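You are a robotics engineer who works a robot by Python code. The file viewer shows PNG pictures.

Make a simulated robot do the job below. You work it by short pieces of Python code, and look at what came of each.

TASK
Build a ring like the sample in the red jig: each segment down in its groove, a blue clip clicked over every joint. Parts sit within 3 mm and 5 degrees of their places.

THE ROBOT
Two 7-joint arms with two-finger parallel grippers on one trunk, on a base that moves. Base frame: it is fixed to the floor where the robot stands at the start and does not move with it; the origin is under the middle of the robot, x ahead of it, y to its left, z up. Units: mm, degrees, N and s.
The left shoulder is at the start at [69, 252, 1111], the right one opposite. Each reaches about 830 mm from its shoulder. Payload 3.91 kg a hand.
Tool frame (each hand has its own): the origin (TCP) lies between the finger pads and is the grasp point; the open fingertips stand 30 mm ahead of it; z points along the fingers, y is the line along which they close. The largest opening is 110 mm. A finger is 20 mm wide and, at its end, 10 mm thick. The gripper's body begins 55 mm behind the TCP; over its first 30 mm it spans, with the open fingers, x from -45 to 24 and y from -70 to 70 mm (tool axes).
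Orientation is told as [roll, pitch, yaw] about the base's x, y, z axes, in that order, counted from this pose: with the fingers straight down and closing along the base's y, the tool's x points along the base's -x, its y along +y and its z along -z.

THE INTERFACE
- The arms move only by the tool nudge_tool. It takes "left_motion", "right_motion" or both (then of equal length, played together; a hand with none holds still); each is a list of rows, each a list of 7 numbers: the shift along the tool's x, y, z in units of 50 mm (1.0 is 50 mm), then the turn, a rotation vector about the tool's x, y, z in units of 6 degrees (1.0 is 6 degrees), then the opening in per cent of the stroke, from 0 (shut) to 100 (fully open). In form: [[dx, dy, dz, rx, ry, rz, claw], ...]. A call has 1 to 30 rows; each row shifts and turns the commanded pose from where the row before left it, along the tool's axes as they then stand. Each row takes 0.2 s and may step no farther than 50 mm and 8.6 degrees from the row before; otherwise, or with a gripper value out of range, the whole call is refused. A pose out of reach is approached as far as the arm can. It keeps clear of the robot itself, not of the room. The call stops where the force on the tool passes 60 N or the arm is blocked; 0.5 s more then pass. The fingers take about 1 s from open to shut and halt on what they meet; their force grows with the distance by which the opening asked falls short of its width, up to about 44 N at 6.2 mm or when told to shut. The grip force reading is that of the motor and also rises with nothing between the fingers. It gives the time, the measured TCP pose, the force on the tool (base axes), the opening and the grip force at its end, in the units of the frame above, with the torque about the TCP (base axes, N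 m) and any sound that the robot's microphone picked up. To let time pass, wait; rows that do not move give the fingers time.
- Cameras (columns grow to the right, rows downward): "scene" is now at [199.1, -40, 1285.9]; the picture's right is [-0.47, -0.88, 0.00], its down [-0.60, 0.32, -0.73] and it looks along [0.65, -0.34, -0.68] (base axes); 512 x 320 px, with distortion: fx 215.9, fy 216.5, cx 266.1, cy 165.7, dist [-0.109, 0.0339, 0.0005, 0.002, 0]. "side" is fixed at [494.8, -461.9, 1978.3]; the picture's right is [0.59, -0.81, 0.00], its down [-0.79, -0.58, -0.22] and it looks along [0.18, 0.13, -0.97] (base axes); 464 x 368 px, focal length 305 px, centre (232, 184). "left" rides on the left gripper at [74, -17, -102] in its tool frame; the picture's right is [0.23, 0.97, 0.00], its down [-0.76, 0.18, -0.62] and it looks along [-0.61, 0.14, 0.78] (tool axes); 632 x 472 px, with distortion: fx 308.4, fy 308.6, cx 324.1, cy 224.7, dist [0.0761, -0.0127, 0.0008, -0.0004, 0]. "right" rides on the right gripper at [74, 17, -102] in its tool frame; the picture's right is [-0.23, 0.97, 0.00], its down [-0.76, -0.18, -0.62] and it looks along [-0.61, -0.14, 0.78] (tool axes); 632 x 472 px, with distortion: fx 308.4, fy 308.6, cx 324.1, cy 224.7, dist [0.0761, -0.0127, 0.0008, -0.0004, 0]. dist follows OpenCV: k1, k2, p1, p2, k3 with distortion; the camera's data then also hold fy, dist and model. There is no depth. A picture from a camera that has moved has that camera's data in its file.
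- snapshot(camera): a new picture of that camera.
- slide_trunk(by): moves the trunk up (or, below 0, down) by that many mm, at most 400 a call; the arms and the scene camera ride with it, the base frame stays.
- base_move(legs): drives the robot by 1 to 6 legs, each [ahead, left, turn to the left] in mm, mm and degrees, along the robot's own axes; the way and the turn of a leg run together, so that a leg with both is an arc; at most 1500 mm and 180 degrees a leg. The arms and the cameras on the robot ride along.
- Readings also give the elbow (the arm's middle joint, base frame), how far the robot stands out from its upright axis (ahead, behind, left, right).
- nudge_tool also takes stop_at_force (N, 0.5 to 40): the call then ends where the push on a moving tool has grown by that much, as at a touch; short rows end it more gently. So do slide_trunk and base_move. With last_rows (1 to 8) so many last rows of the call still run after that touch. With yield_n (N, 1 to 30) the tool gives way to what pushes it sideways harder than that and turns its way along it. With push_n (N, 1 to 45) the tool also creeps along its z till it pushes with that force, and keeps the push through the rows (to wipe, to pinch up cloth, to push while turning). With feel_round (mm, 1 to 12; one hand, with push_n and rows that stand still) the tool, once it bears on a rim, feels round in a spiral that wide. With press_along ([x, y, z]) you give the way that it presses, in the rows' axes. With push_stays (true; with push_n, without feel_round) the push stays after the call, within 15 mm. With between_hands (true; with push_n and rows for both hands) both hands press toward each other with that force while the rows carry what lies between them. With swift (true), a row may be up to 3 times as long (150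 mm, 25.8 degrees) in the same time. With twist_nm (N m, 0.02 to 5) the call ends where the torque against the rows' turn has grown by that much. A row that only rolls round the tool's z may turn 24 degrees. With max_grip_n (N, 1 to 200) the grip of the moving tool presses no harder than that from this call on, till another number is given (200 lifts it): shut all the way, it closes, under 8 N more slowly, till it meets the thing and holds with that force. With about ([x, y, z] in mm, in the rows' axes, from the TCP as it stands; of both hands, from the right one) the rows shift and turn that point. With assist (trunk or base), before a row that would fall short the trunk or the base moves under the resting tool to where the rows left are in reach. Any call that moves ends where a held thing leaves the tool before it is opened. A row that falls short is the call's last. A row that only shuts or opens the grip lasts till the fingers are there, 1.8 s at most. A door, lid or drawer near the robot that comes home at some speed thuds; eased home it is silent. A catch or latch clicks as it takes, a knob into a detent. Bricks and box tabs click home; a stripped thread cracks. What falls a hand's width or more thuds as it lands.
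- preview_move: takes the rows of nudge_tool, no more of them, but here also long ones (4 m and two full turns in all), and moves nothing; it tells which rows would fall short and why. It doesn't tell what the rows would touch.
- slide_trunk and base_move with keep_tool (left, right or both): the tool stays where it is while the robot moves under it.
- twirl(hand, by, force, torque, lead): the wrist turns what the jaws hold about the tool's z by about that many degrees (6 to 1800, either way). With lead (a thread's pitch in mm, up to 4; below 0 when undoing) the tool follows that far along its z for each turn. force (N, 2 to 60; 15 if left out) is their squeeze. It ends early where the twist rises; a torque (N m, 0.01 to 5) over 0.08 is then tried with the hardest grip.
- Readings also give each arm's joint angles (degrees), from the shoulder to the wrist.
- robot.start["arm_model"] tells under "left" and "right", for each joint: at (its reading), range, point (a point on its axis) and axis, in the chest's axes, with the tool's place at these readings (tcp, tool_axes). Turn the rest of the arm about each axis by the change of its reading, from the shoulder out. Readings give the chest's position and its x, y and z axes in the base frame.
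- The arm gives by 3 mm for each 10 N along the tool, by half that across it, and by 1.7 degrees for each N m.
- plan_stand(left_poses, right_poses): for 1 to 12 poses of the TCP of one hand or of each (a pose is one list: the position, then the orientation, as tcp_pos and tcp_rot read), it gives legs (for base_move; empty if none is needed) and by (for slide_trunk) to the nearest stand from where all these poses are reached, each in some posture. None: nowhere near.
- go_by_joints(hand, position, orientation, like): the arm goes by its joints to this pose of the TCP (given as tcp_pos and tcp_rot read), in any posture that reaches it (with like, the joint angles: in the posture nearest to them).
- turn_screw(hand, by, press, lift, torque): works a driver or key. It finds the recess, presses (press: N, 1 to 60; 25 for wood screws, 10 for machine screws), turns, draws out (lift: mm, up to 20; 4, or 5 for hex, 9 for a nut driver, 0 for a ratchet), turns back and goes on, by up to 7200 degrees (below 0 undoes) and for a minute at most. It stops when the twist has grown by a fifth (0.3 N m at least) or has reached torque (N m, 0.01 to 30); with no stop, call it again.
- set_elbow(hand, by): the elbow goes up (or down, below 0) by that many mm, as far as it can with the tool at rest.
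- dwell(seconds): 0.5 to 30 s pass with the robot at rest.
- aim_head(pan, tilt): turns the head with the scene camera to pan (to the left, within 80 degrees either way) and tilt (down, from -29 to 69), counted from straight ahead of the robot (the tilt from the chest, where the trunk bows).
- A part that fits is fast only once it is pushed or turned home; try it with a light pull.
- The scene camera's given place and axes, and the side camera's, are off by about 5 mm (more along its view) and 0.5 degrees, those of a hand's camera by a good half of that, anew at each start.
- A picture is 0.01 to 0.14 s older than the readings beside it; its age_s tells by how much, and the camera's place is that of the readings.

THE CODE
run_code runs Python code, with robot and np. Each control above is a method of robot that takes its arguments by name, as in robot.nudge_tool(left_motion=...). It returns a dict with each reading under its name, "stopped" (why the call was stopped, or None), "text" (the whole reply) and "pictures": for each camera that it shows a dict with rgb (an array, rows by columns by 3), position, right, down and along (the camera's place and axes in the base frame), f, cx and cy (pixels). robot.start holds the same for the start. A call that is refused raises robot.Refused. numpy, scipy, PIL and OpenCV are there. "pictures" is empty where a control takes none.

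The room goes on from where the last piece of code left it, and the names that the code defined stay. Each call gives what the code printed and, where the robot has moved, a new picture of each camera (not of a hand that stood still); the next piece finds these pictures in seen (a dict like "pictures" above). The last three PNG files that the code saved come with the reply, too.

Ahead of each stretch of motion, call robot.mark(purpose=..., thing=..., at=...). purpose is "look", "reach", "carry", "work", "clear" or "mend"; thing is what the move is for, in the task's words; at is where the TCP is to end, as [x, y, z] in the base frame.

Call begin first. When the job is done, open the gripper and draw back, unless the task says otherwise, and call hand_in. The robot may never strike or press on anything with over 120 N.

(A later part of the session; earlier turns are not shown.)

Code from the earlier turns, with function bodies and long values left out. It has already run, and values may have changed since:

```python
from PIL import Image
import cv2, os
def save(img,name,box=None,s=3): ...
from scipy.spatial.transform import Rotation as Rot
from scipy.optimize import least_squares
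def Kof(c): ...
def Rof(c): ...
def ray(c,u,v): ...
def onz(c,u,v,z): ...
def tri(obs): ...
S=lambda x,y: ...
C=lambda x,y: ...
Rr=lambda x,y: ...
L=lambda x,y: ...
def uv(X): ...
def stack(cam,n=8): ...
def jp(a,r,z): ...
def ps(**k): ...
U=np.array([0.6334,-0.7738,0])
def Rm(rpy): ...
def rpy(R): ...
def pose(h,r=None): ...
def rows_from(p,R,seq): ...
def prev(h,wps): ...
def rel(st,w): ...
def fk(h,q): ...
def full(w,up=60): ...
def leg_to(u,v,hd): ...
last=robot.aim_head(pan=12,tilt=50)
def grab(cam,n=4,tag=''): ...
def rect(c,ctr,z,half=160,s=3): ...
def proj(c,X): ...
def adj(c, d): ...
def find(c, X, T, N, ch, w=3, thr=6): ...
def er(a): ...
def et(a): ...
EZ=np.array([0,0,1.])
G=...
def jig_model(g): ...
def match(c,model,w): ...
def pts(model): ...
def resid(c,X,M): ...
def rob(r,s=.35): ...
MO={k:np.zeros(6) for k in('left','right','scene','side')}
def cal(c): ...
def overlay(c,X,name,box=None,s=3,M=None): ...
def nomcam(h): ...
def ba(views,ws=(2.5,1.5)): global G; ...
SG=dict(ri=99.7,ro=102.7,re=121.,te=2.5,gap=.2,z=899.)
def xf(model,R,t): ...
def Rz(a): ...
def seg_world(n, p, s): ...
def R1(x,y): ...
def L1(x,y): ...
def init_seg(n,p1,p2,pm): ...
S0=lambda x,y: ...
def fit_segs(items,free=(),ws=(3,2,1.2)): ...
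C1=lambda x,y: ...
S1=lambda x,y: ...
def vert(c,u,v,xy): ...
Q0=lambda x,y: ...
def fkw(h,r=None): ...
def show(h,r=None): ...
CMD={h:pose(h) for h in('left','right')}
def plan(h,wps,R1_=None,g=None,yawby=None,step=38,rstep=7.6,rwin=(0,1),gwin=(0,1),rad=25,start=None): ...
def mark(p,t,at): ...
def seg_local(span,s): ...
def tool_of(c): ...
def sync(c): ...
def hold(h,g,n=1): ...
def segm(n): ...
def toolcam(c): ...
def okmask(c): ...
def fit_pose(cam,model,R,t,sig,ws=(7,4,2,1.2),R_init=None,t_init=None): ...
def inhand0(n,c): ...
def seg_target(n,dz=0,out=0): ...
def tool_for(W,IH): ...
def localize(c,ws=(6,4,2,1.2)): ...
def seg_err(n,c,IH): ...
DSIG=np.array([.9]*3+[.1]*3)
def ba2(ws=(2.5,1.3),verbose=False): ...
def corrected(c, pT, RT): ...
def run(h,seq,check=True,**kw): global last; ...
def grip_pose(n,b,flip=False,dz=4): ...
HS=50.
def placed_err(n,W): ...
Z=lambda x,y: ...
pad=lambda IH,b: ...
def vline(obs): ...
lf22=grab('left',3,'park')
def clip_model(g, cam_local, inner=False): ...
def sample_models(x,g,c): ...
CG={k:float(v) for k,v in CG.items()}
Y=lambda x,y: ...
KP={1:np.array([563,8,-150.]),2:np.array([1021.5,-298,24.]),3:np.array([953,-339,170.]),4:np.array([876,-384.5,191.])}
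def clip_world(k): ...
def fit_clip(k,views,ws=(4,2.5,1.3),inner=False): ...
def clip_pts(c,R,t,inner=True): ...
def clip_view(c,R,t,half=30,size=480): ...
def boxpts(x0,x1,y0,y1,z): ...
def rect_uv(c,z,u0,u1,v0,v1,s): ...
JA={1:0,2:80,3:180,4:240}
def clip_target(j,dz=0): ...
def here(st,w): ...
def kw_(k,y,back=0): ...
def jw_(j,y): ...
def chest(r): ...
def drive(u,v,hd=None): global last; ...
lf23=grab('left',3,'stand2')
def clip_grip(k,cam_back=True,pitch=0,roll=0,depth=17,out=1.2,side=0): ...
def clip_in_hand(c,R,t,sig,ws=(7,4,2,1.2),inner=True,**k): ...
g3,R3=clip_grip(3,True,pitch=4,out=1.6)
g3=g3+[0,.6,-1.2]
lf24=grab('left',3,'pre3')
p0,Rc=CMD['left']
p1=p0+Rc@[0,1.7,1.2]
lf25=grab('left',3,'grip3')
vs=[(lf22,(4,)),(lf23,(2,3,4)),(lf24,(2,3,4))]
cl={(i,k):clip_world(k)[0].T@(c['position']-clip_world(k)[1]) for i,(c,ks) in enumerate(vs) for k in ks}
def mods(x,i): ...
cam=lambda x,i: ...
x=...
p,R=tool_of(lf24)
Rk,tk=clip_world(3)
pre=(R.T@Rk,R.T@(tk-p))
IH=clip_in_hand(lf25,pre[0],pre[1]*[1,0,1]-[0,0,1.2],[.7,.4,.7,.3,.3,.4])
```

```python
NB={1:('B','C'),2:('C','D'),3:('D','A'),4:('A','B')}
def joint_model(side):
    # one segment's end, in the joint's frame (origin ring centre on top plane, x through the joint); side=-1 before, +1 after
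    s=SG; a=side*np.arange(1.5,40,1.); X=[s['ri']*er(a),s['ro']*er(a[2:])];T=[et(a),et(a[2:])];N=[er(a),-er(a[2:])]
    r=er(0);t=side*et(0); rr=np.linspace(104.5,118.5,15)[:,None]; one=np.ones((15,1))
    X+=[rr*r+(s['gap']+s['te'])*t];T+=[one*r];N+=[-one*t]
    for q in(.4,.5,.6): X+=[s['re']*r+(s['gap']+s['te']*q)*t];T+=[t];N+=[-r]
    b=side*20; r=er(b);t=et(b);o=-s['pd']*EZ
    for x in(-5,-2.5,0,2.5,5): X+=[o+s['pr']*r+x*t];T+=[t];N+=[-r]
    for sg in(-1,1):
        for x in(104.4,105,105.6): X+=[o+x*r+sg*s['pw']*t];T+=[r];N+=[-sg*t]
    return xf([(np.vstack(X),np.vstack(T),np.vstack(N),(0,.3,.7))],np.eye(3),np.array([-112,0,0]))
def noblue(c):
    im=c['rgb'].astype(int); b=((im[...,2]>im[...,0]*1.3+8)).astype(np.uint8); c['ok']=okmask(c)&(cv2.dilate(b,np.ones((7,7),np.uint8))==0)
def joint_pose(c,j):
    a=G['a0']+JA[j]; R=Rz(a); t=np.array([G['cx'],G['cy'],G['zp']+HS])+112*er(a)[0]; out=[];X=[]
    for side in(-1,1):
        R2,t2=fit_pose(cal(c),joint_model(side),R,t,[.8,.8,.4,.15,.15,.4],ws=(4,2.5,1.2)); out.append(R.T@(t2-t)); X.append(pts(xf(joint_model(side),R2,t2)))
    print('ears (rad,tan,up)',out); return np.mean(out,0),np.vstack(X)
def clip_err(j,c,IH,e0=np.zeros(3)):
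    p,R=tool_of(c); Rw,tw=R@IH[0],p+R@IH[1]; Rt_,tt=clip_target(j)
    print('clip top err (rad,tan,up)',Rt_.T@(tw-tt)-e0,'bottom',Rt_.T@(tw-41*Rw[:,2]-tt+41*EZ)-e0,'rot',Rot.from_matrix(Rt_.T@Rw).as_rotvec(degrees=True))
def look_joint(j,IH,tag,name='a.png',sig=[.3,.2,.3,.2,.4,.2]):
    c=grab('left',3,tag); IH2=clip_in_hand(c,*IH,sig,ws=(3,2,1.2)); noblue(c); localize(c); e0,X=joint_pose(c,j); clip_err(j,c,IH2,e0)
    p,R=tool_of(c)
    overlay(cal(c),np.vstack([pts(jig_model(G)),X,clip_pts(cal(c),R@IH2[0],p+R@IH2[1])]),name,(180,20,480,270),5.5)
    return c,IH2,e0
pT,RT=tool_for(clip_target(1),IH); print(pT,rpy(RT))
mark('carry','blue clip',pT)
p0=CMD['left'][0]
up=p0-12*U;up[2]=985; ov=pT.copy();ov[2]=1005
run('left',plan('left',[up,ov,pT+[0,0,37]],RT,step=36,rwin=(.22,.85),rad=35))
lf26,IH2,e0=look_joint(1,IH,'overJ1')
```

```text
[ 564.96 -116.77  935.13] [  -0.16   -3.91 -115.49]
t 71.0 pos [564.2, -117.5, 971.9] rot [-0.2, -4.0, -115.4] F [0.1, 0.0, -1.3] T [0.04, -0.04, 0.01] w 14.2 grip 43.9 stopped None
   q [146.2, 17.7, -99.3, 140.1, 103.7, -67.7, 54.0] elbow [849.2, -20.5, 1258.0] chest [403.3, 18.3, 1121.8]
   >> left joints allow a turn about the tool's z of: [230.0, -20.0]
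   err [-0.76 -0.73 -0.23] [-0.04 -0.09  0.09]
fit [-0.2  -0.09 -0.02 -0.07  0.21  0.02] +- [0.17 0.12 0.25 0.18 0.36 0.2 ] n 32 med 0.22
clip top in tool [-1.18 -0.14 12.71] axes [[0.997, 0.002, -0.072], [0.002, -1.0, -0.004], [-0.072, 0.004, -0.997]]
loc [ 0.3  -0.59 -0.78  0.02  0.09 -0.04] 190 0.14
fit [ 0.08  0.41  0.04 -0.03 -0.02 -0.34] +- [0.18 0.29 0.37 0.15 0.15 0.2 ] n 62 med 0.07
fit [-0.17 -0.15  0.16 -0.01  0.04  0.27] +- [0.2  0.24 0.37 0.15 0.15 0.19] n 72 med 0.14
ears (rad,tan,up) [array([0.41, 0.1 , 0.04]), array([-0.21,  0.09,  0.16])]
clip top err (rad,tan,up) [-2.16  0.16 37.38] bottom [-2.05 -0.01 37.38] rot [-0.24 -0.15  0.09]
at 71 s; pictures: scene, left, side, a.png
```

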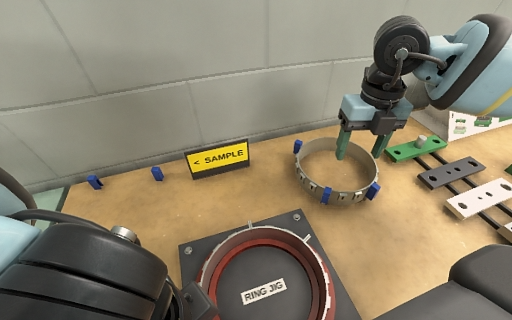

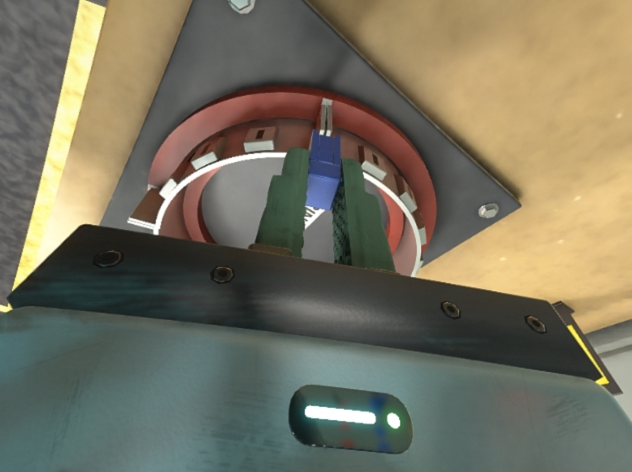

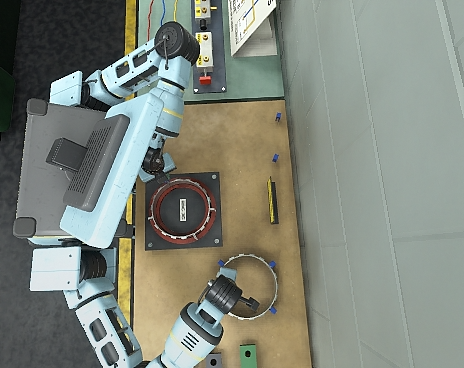

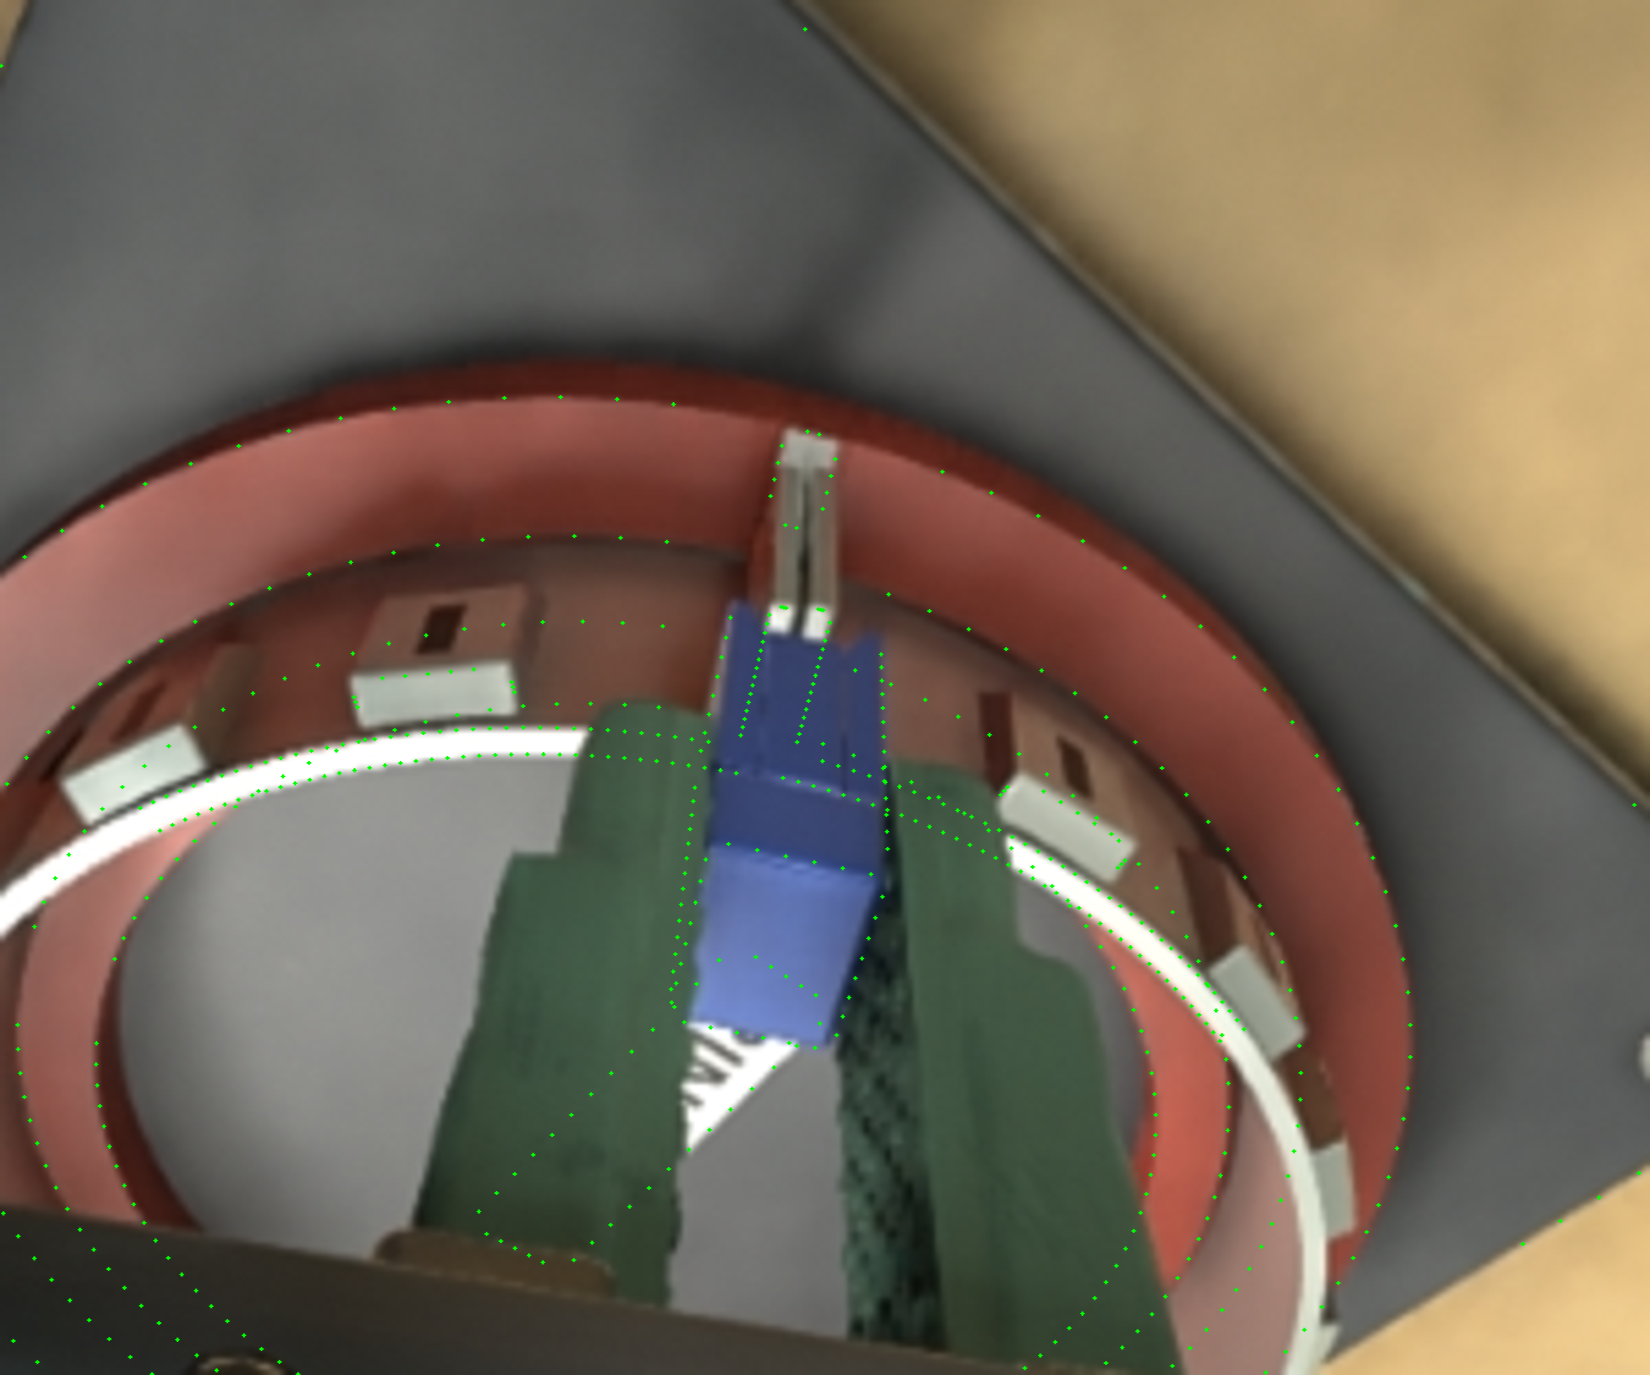

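```python
def clip_goal(j,dz,e0,IH,rad=0):
    R,t=clip_target(j,dz); return tool_for((R,t+R@(e0*[1,1,0]+[rad,0,0])),IH)
IH=IH2
pc,Rc=corrected(lf26,*clip_goal(1,28,e0,IH)); p0=CMD['left'][0]; print(pc-p0)
run('left',[(np.r_[(p0+.7*(pc-p0))[:2],p0[2]-2],Rc,0),(np.r_[pc[:2],p0[2]-5.5],Rc,0),(pc,Rc,0)],stop_at_force=6)
lf27,IH2,e0=look_joint(1,IH,'mouthJ1')
```

```text
[ 1.15  1.88 -9.48]
t 72.0 pos [566.4, -116.1, 963.2] rot [-0.1, -4.0, -115.4] F [0.1, 1.0, -0.7] T [-0.02, 0.01, -0.02] w 14.2 grip 43.9 stopped None
   q [145.4, 17.8, -100.5, 140.7, 101.8, -67.3, 54.7] elbow [853.8, -19.3, 1254.1] chest [403.2, 18.3, 1121.8]
   >> left joints allow a turn about the tool's z of: [230.0, -30.0]
   err [ 0.29 -1.22  0.55] [0.3  0.07 0.16]
fit [-0.07 -0.06  0.05 -0.11  0.23  0.01] +- [0.17 0.12 0.25 0.18 0.36 0.2 ] n 33 med 0.22
clip top in tool [-1.25 -0.2  12.76] axes [[0.997, 0.003, -0.076], [0.002, -1.0, -0.006], [-0.076, 0.006, -0.997]]
loc [ 0.66 -0.33 -0.03  0.02  0.11  0.02] 165 0.15
fit [ 0.22  0.21 -0.02 -0.01 -0.01 -0.34] +- [0.27 0.36 0.37 0.15 0.15 0.25] n 51 med 0.09
fit [-0.27 -0.15  0.11 -0.01  0.03  0.29] +- [0.21 0.27 0.37 0.15 0.15 0.2 ] n 71 med 0.13
ears (rad,tan,up) [array([ 0.28, -0.11, -0.02]), array([-0.25,  0.18,  0.11])]
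clip top err (rad,tan,up) [ 0.33 -0.92 28.72] bottom [ 0.6  -1.17 28.72] rot [-0.35 -0.38  0.12]
at 72 s; pictures: scene, left, side, a.png
```

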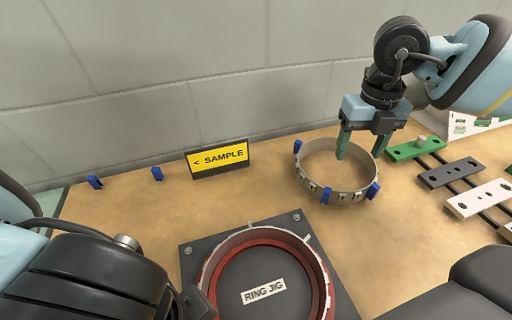

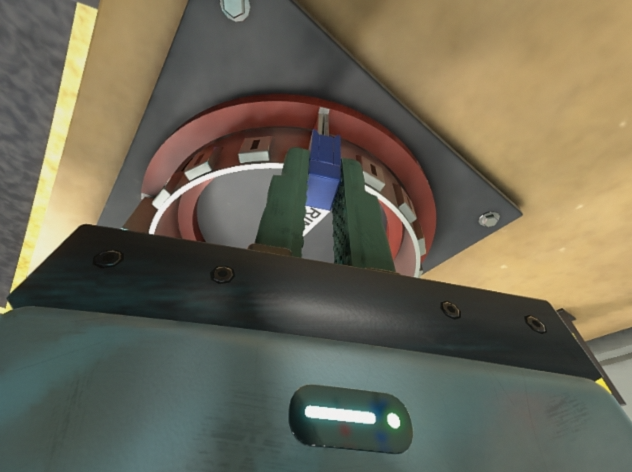

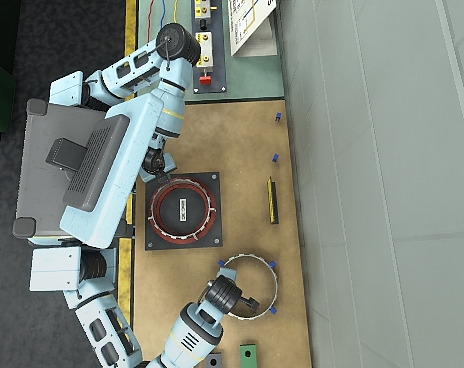

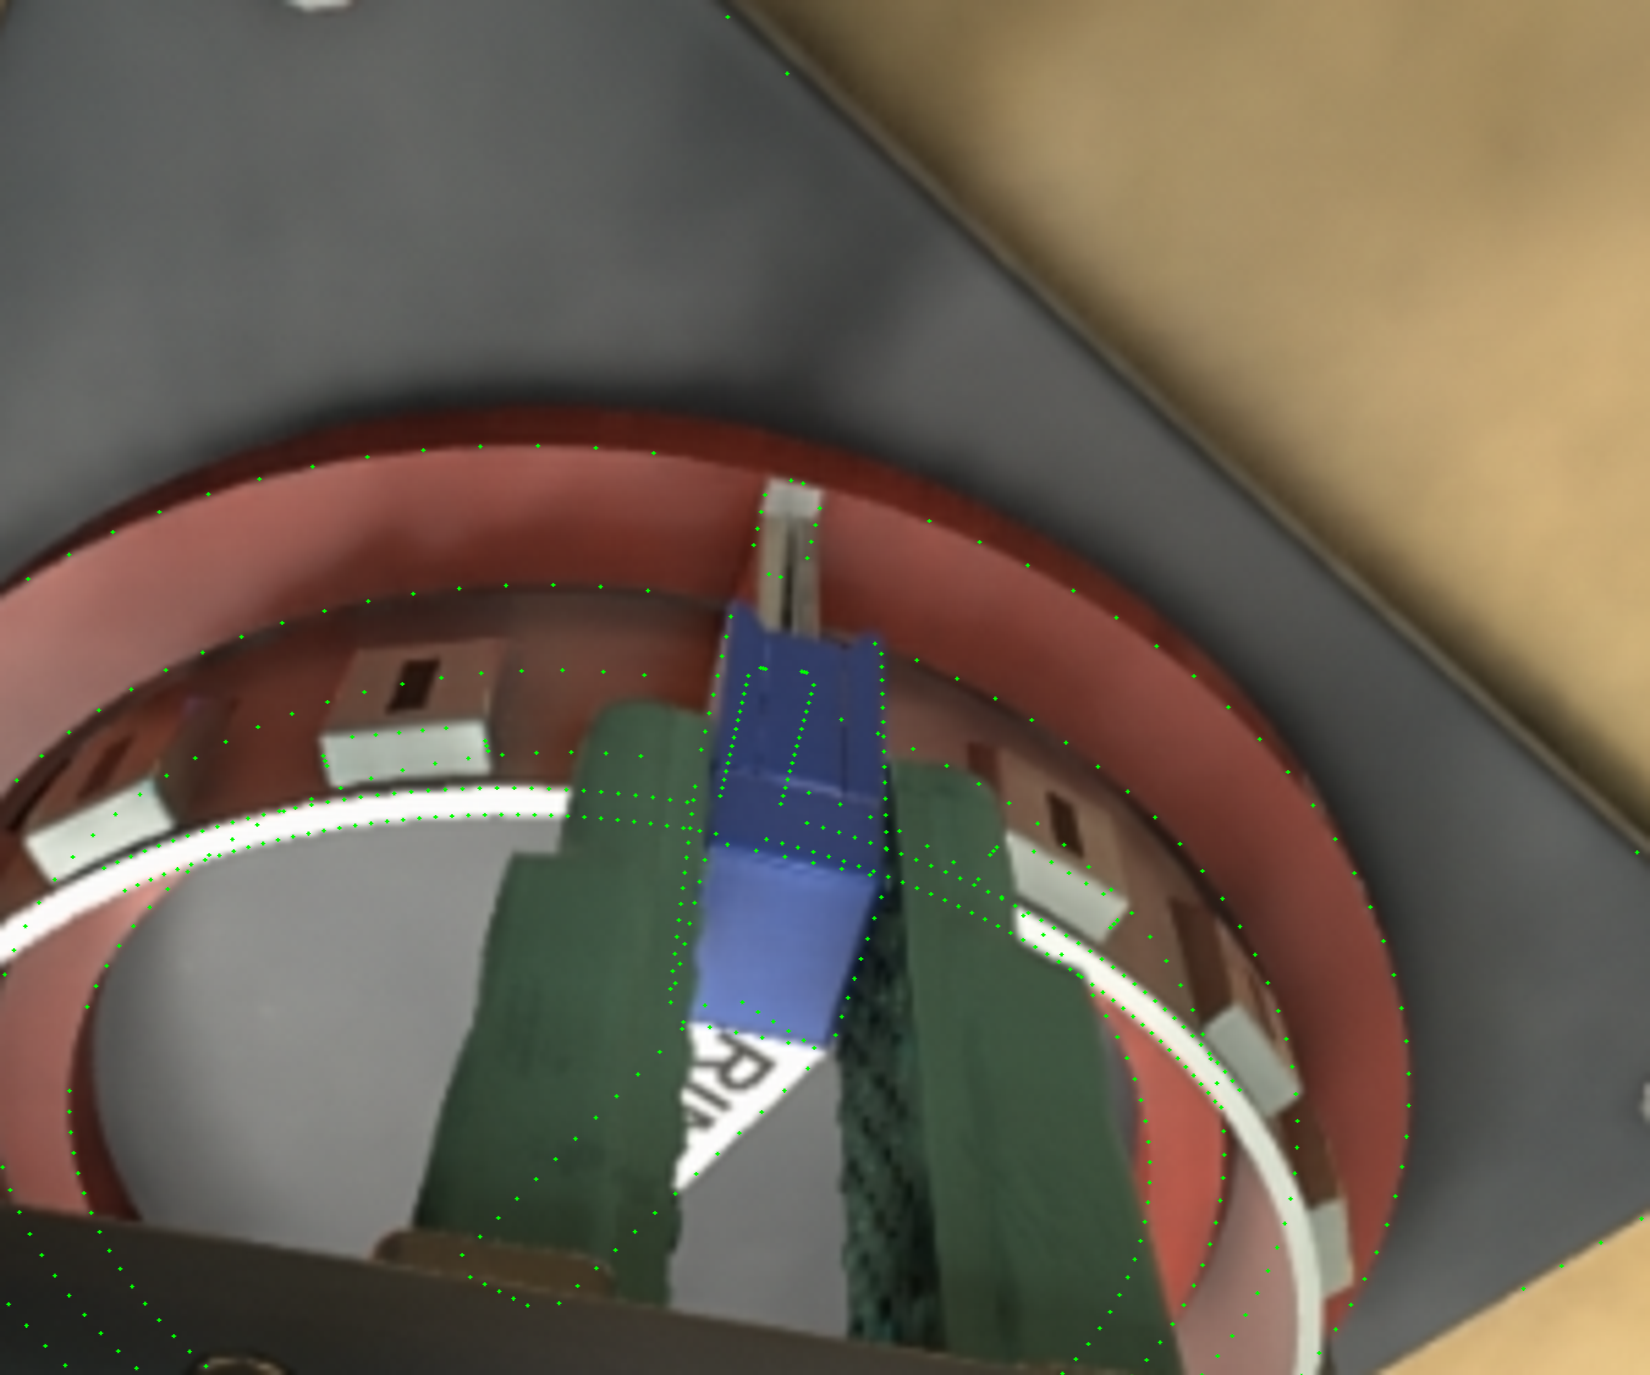

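```python
p0,Rc=CMD['left']; a=G['a0']; d=.9*et(a)[0]-.2*er(a)[0]
mark('work','blue clip',pT)
sq=[(p0+d+[0,0,-z],Rc,0) for z in(1.5,4,7,11,15,19,23,26,28.5)]
run('left',sq,stop_at_force=10)
lf28,IH2,e0=look_joint(1,IH,'inJ1')
```

```text
t 74.3 pos [565.2, -114.6, 936.6] rot [-0.2, -4.1, -115.4] F [0.9, -0.7, 0.5] T [-0.03, 0.05, -0.04] w 14.2 grip 44.3 stopped None
   q [142.3, 16.0, -104.4, 141.4, 95.2, -65.6, 57.9] elbow [850.3, -32.5, 1234.2] chest [403.3, 18.3, 1121.8]
   >> left joints allow a turn about the tool's z of: [230.0, -120.0]
   >> heard: snap
   err [-0.01  0.07  2.45] [ 0.2  -0.03  0.16]
fit [-0.06 -0.08  0.05 -0.11  0.23  0.02] +- [0.17 0.11 0.25 0.17 0.36 0.2 ] n 37 med 0.28
clip top in tool [-1.24 -0.22 12.76] axes [[0.997, 0.003, -0.076], [0.002, -1.0, -0.006], [-0.076, 0.006, -0.997]]
loc [ 0.01 -1.18  0.32  0.02  0.01  0.09] 124 0.12
fit [-0.6   0.09 -0.01 -0.   -0.   -0.16] +- [0.27 0.41 0.36 0.15 0.15 0.28] n 40 med 0.04
fit [-0.7   0.68 -0.   -0.01  0.04  0.38] +- [0.24 0.32 0.36 0.15 0.15 0.23] n 63 med 0.22
ears (rad,tan,up) [array([-0.17,  0.58, -0.01]), array([ 0.31,  0.92, -0.  ])]
clip top err (rad,tan,up) [0.36 0.21 0.33] bottom [0.52 0.03 0.34] rot [-0.25 -0.22  0.09]
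at 74 s; pictures: scene, left, side, a.png
```

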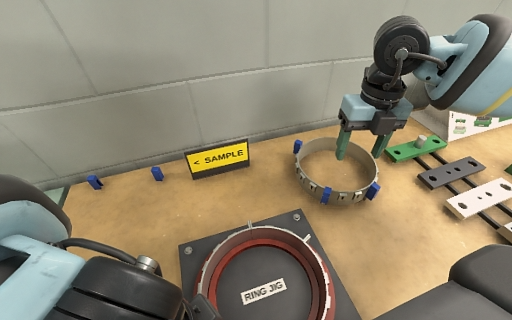

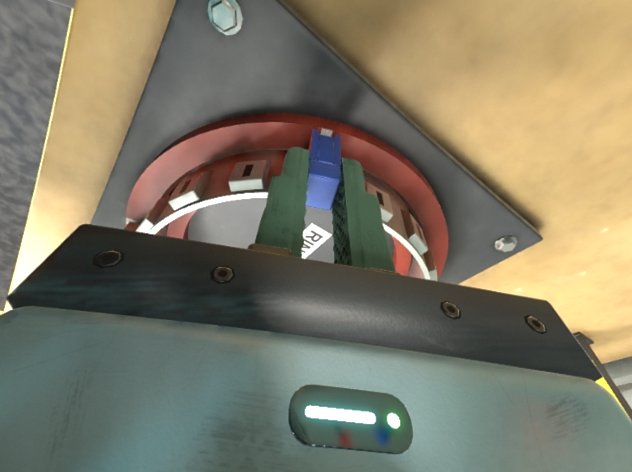

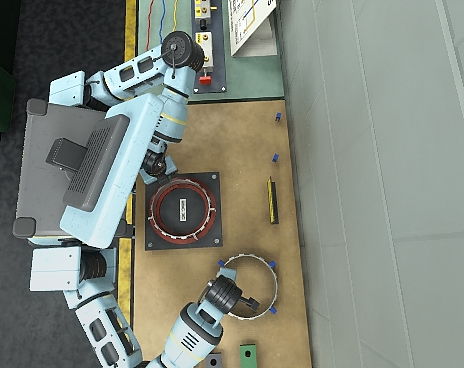

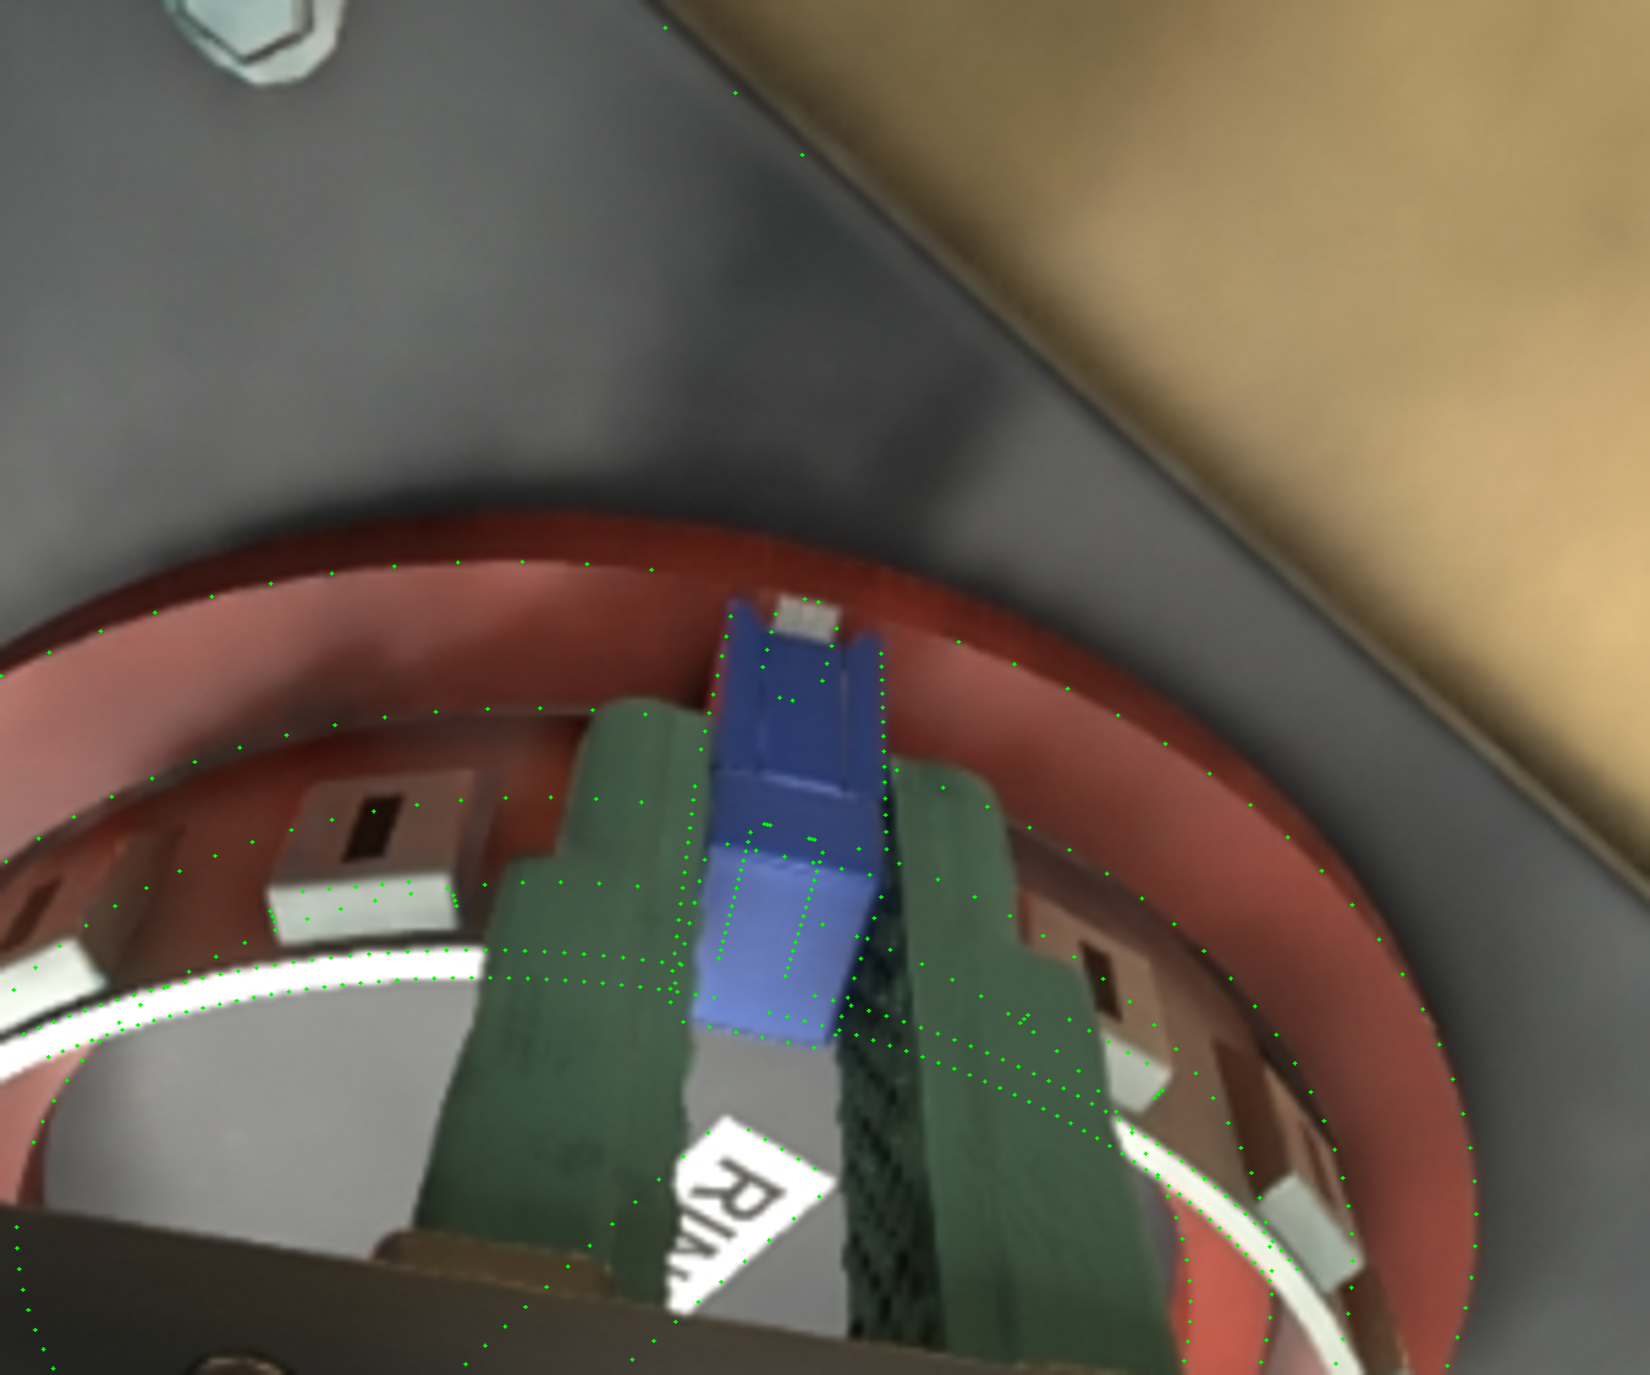

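```python
p0,Rc=CMD['left']; pH=p0.copy()
run('left',[(p0+[0,0,-3],Rc,0)]*3)
run('left',[(p0,Rc,0)]+[(p0+[0,0,2.5],Rc,0)]*3)
lf29,IH2,e0=look_joint(1,IH,'pullJ1')
```

```text
t 75.1 pos [565.4, -114.5, 936.5] rot [-0.2, -4.2, -115.4] F [1.4, 0.9, 7.7] T [0.0, 0.03, 0.0] w 14.2 grip 43.7 stopped None
   q [142.2, 16.2, -104.5, 141.5, 95.0, -65.6, 57.8] elbow [849.1, -35.1, 1235.3] chest [403.1, 18.6, 1121.9]
   >> left_mean force: [1.28, 0.0, 9.39]
   >> right_mean force: [0.02, 0.14, 0.14]
   >> left joints allow a turn about the tool's z of: [230.0, -110.0]
   err [0.19 0.17 5.35] [ 0.2  -0.13  0.16]
t 76.0 pos [564.7, -114.8, 936.8] rot [0.1, -3.9, -115.5] F [-0.7, 0.2, -2.9] T [0.04, -0.18, 0.01] w 14.2 grip 43.5 stopped None
   q [142.4, 15.9, -104.3, 141.4, 95.5, -65.9, 57.8] elbow [849.7, -32.3, 1237.0] chest [403.2, 18.2, 1121.8]
   >> left_mean force: [-0.67, -0.44, -3.2]
   >> right_mean force: [0.26, 0.29, -0.07]
   >> left joints allow a turn about the tool's z of: [230.0, -120.0]
   err [-0.51 -0.13  0.15] [0.5  0.17 0.06]
fit [-0.05 -0.09  0.06 -0.08  0.19  0.  ] +- [0.17 0.11 0.25 0.17 0.36 0.2 ] n 34 med 0.16
clip top in tool [-1.23 -0.23 12.77] axes [[0.997, 0.003, -0.075], [0.002, -1.0, -0.005], [-0.075, 0.005, -0.997]]
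loc [-0.28 -1.52 -0.51  0.03 -0.03  0.01] 126 0.14
fit [-0.59  0.05  0.   -0.01 -0.   -0.17] +- [0.27 0.41 0.36 0.15 0.15 0.28] n 40 med 0.04
fit [-0.79  0.21  0.11 -0.01  0.03  0.22] +- [0.23 0.31 0.36 0.15 0.15 0.22] n 63 med 0.24
ears (rad,tan,up) [array([-0.21,  0.56,  0.  ]), array([-0.15,  0.81,  0.11])]
clip top err (rad,tan,up) [0.65 0.1  1.13] bottom [ 0.98 -0.25  1.13] rot [-0.48 -0.46  0.04]
at 76 s; pictures: scene, side, a.png
```

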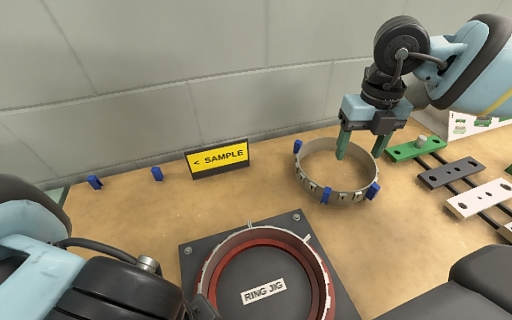

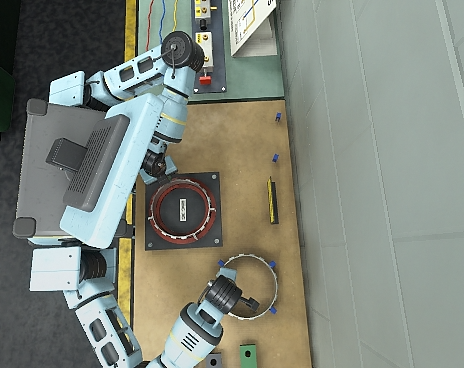

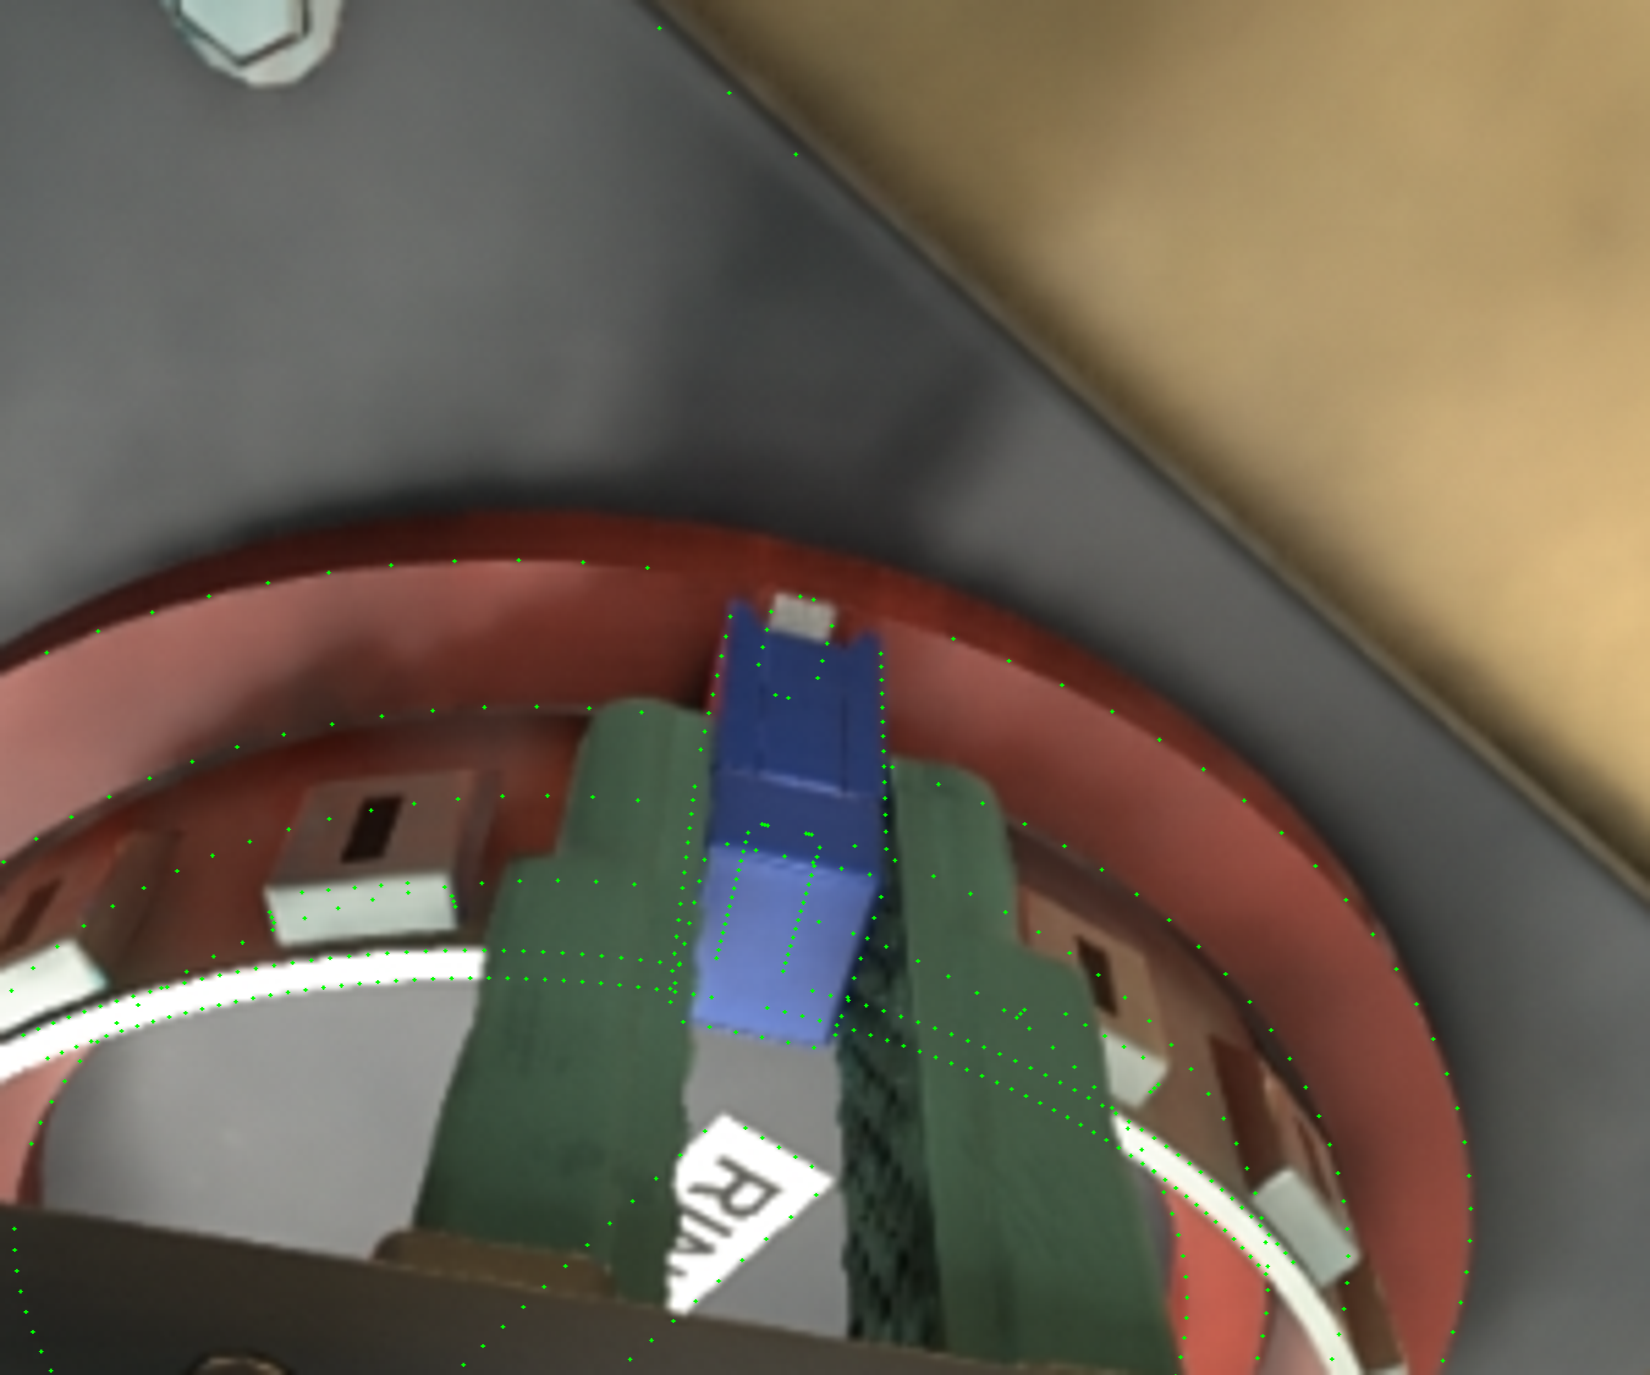

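```python
g2,R2=clip_grip(2,False,roll=-14,side=4,out=1.5,depth=17); print(g2,rpy(R2))
BODY=np.array([[x,y,z] for x in(-24,24) for y in(-58,58) for z in(-55,-100)]+[[-45,y,-80] for y in(-58,58)]+[[x,y,z] for x in(-12,12) for y in(-36,36) for z in(0,-50)]+[[x,y,30] for x in(-10,10) for y in(-30,30)],float)
print('nearest to wall',((BODY@R2.T+g2)@U).max(),'wrist',uv(g2-190*R2[:,2]))
def release_clip(pH,Rc):
    mark('clear','blue clip',pH+[0,0,45])
    run('left',[(pH+[0,0,-1],Rc,0),(pH,Rc,0),(pH,Rc,27)]+[(pH+[0,0,z],Rc,27) for z in(8,22,38)])
release_clip(pH,Rc)
mark('reach','blue clip',g2)
hv=g2+[0,0,45]-14*U
run('left',plan('left',[pH+[0,0,65]+20*U,hv-60*U+[0,0,35],hv],R2,g=40,rwin=(.05,.85),rad=50,yawby=142))
lf30=grab('left',3,'hover2'); print(KP[2]); k0=KP[2].copy(); fit_clip(2,[lf30],ws=(6,4,2,1.3),inner=True)
p,R=tool_of(lf30); print(p-CMD['left'][0],fkw('left')[0]-CMD['left'][0])
Image.fromarray(clip_view(cal(lf30),*clip_world(2),50,900)).save('a.png')
sd5=grab('side',3,'hover2'); overlay(cal(sd5),BODY@R.T+p,'b.png',(230,60,320,150),10)
```

```text
[1021.01 -289.18  903.05] [-14.     0.    26.42]
nearest to wall 917.7162481968568 wrist [ 825.67  617.13 1087.41]
t 77.8 pos [565.5, -115.0, 974.5] rot [-0.2, -4.3, -115.5] F [0.2, 0.0, -0.9] T [0.01, -0.04, 0.02] w 27.3 grip 0.0 stopped None
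   q [145.8, 18.5, -98.9, 140.7, 103.5, -68.1, 54.0] elbow [852.4, -16.6, 1256.7] chest [403.1, 18.5, 1122.5]
   >> left joints allow a turn about the tool's z of: [230.0, -20.0]
   err [ 0.29 -0.33  2.35] [ 0.2  -0.23  0.06]
t 83.0 pos [1010.6, -278.5, 951.0] rot [-14.2, 0.1, 26.3] F [-0.5, 0.2, 0.5] T [-0.03, 0.01, 0.0] w 39.1 grip 0.0 stopped None
   q [136.5, 36.1, -117.8, 72.0, 104.5, -65.3, 109.3] elbow [917.3, 59.5, 1183.4] chest [403.1, 18.5, 1121.9]
   >> left joints allow a turn about the tool's z of: [280.0, -60.0]
   err [-1.54 -0.15  2.95] [-0.2   0.1  -0.12]
[1023.76 -298.09   26.42]
clip 2 [1024.64 -297.35   26.49] [879.09 604.52 890.69] +- [0.11 0.06 0.64] [64]
[-0.27  0.28  2.82] [0.04 0.52 2.3 ]
at 83 s; pictures: scene, left, side, a.png, b.png
```

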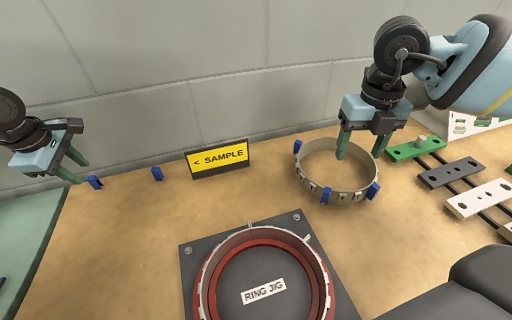

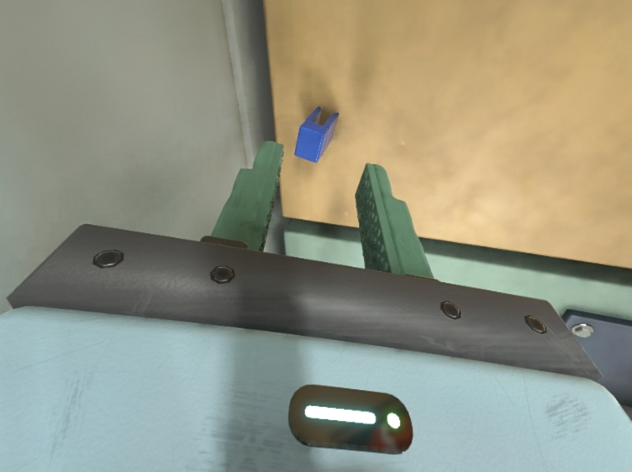

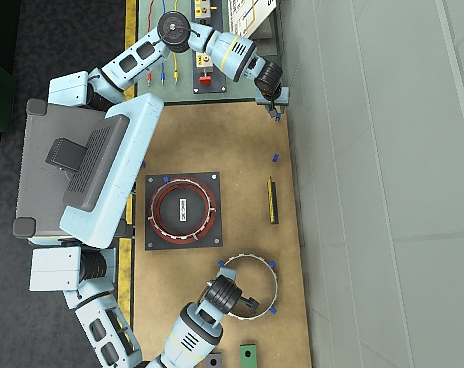

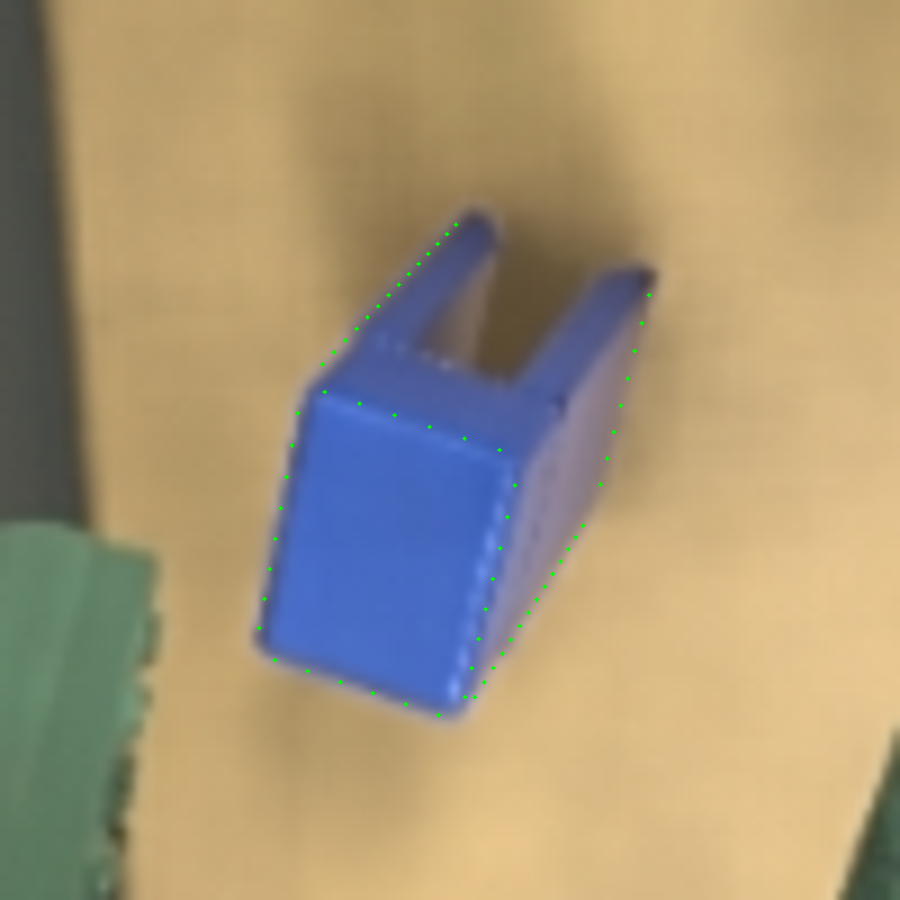

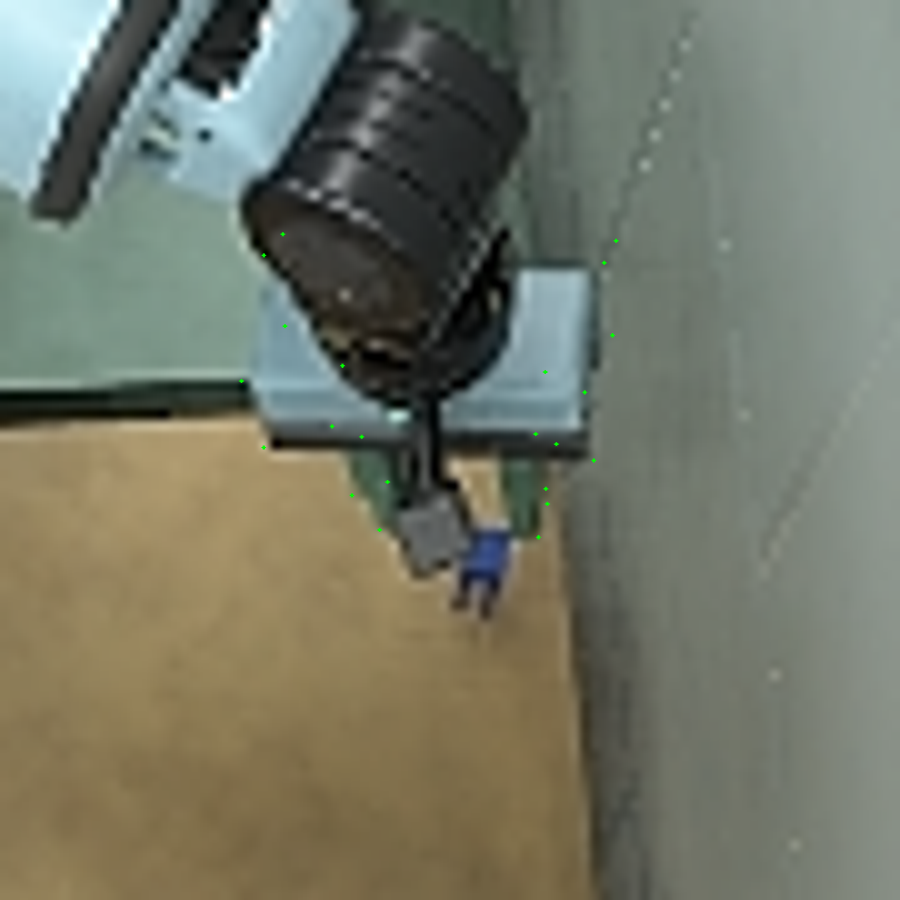

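```python
g2,R2=clip_grip(2,False,roll=-14,side=4,out=1.5,depth=17); gc=g2+[.2,-.3,-2.2]
run('left',plan('left',[gc+[0,0,25]-4*U,gc],R2,step=14),stop_at_force=6)
lf31=grab('left',3,'pre2'); p,R=tool_of(lf31); Rk,tk=clip_world(2)
pre=clip_in_hand(lf31,R.T@Rk,R.T@(tk-p),[1.5,1.5,1.5,.15,.15,1])
print('wanted',R2.T@(tk-g2))
Image.fromarray(clip_view(toolcam(lf31),*pre,70,1100)).save('a.png')
```

```text
t 85.4 pos [1021.3, -290.5, 902.1] rot [-14.2, 0.1, 26.3] F [0.6, 0.2, 0.2] T [0.0, 0.01, 0.02] w 39.1 grip 0.0 stopped None
   q [131.3, 33.3, -118.8, 66.3, 104.8, -61.0, 106.7] elbow [918.1, 35.2, 1157.9] chest [401.8, 17.2, 1122.1]
   >> left joints allow a turn about the tool's z of: [280.0, -70.0]
   err [-0.78 -1.76  1.25] [-0.2   0.1  -0.19]
fit [ 0.78 -0.26  2.28 -0.01  0.01  0.01] +- [0.42 0.09 0.7  0.13 0.15 0.5 ] n 54 med 0.21
clip top in tool [ 1.35 -4.14 14.69] axes [[-1.0, 0.004, 0.002], [0.003, 0.97, -0.243], [-0.003, -0.243, -0.97]]
wanted [ 1.5  -5.94 14.22]
at 85 s; pictures: scene, left, side, a.png
```

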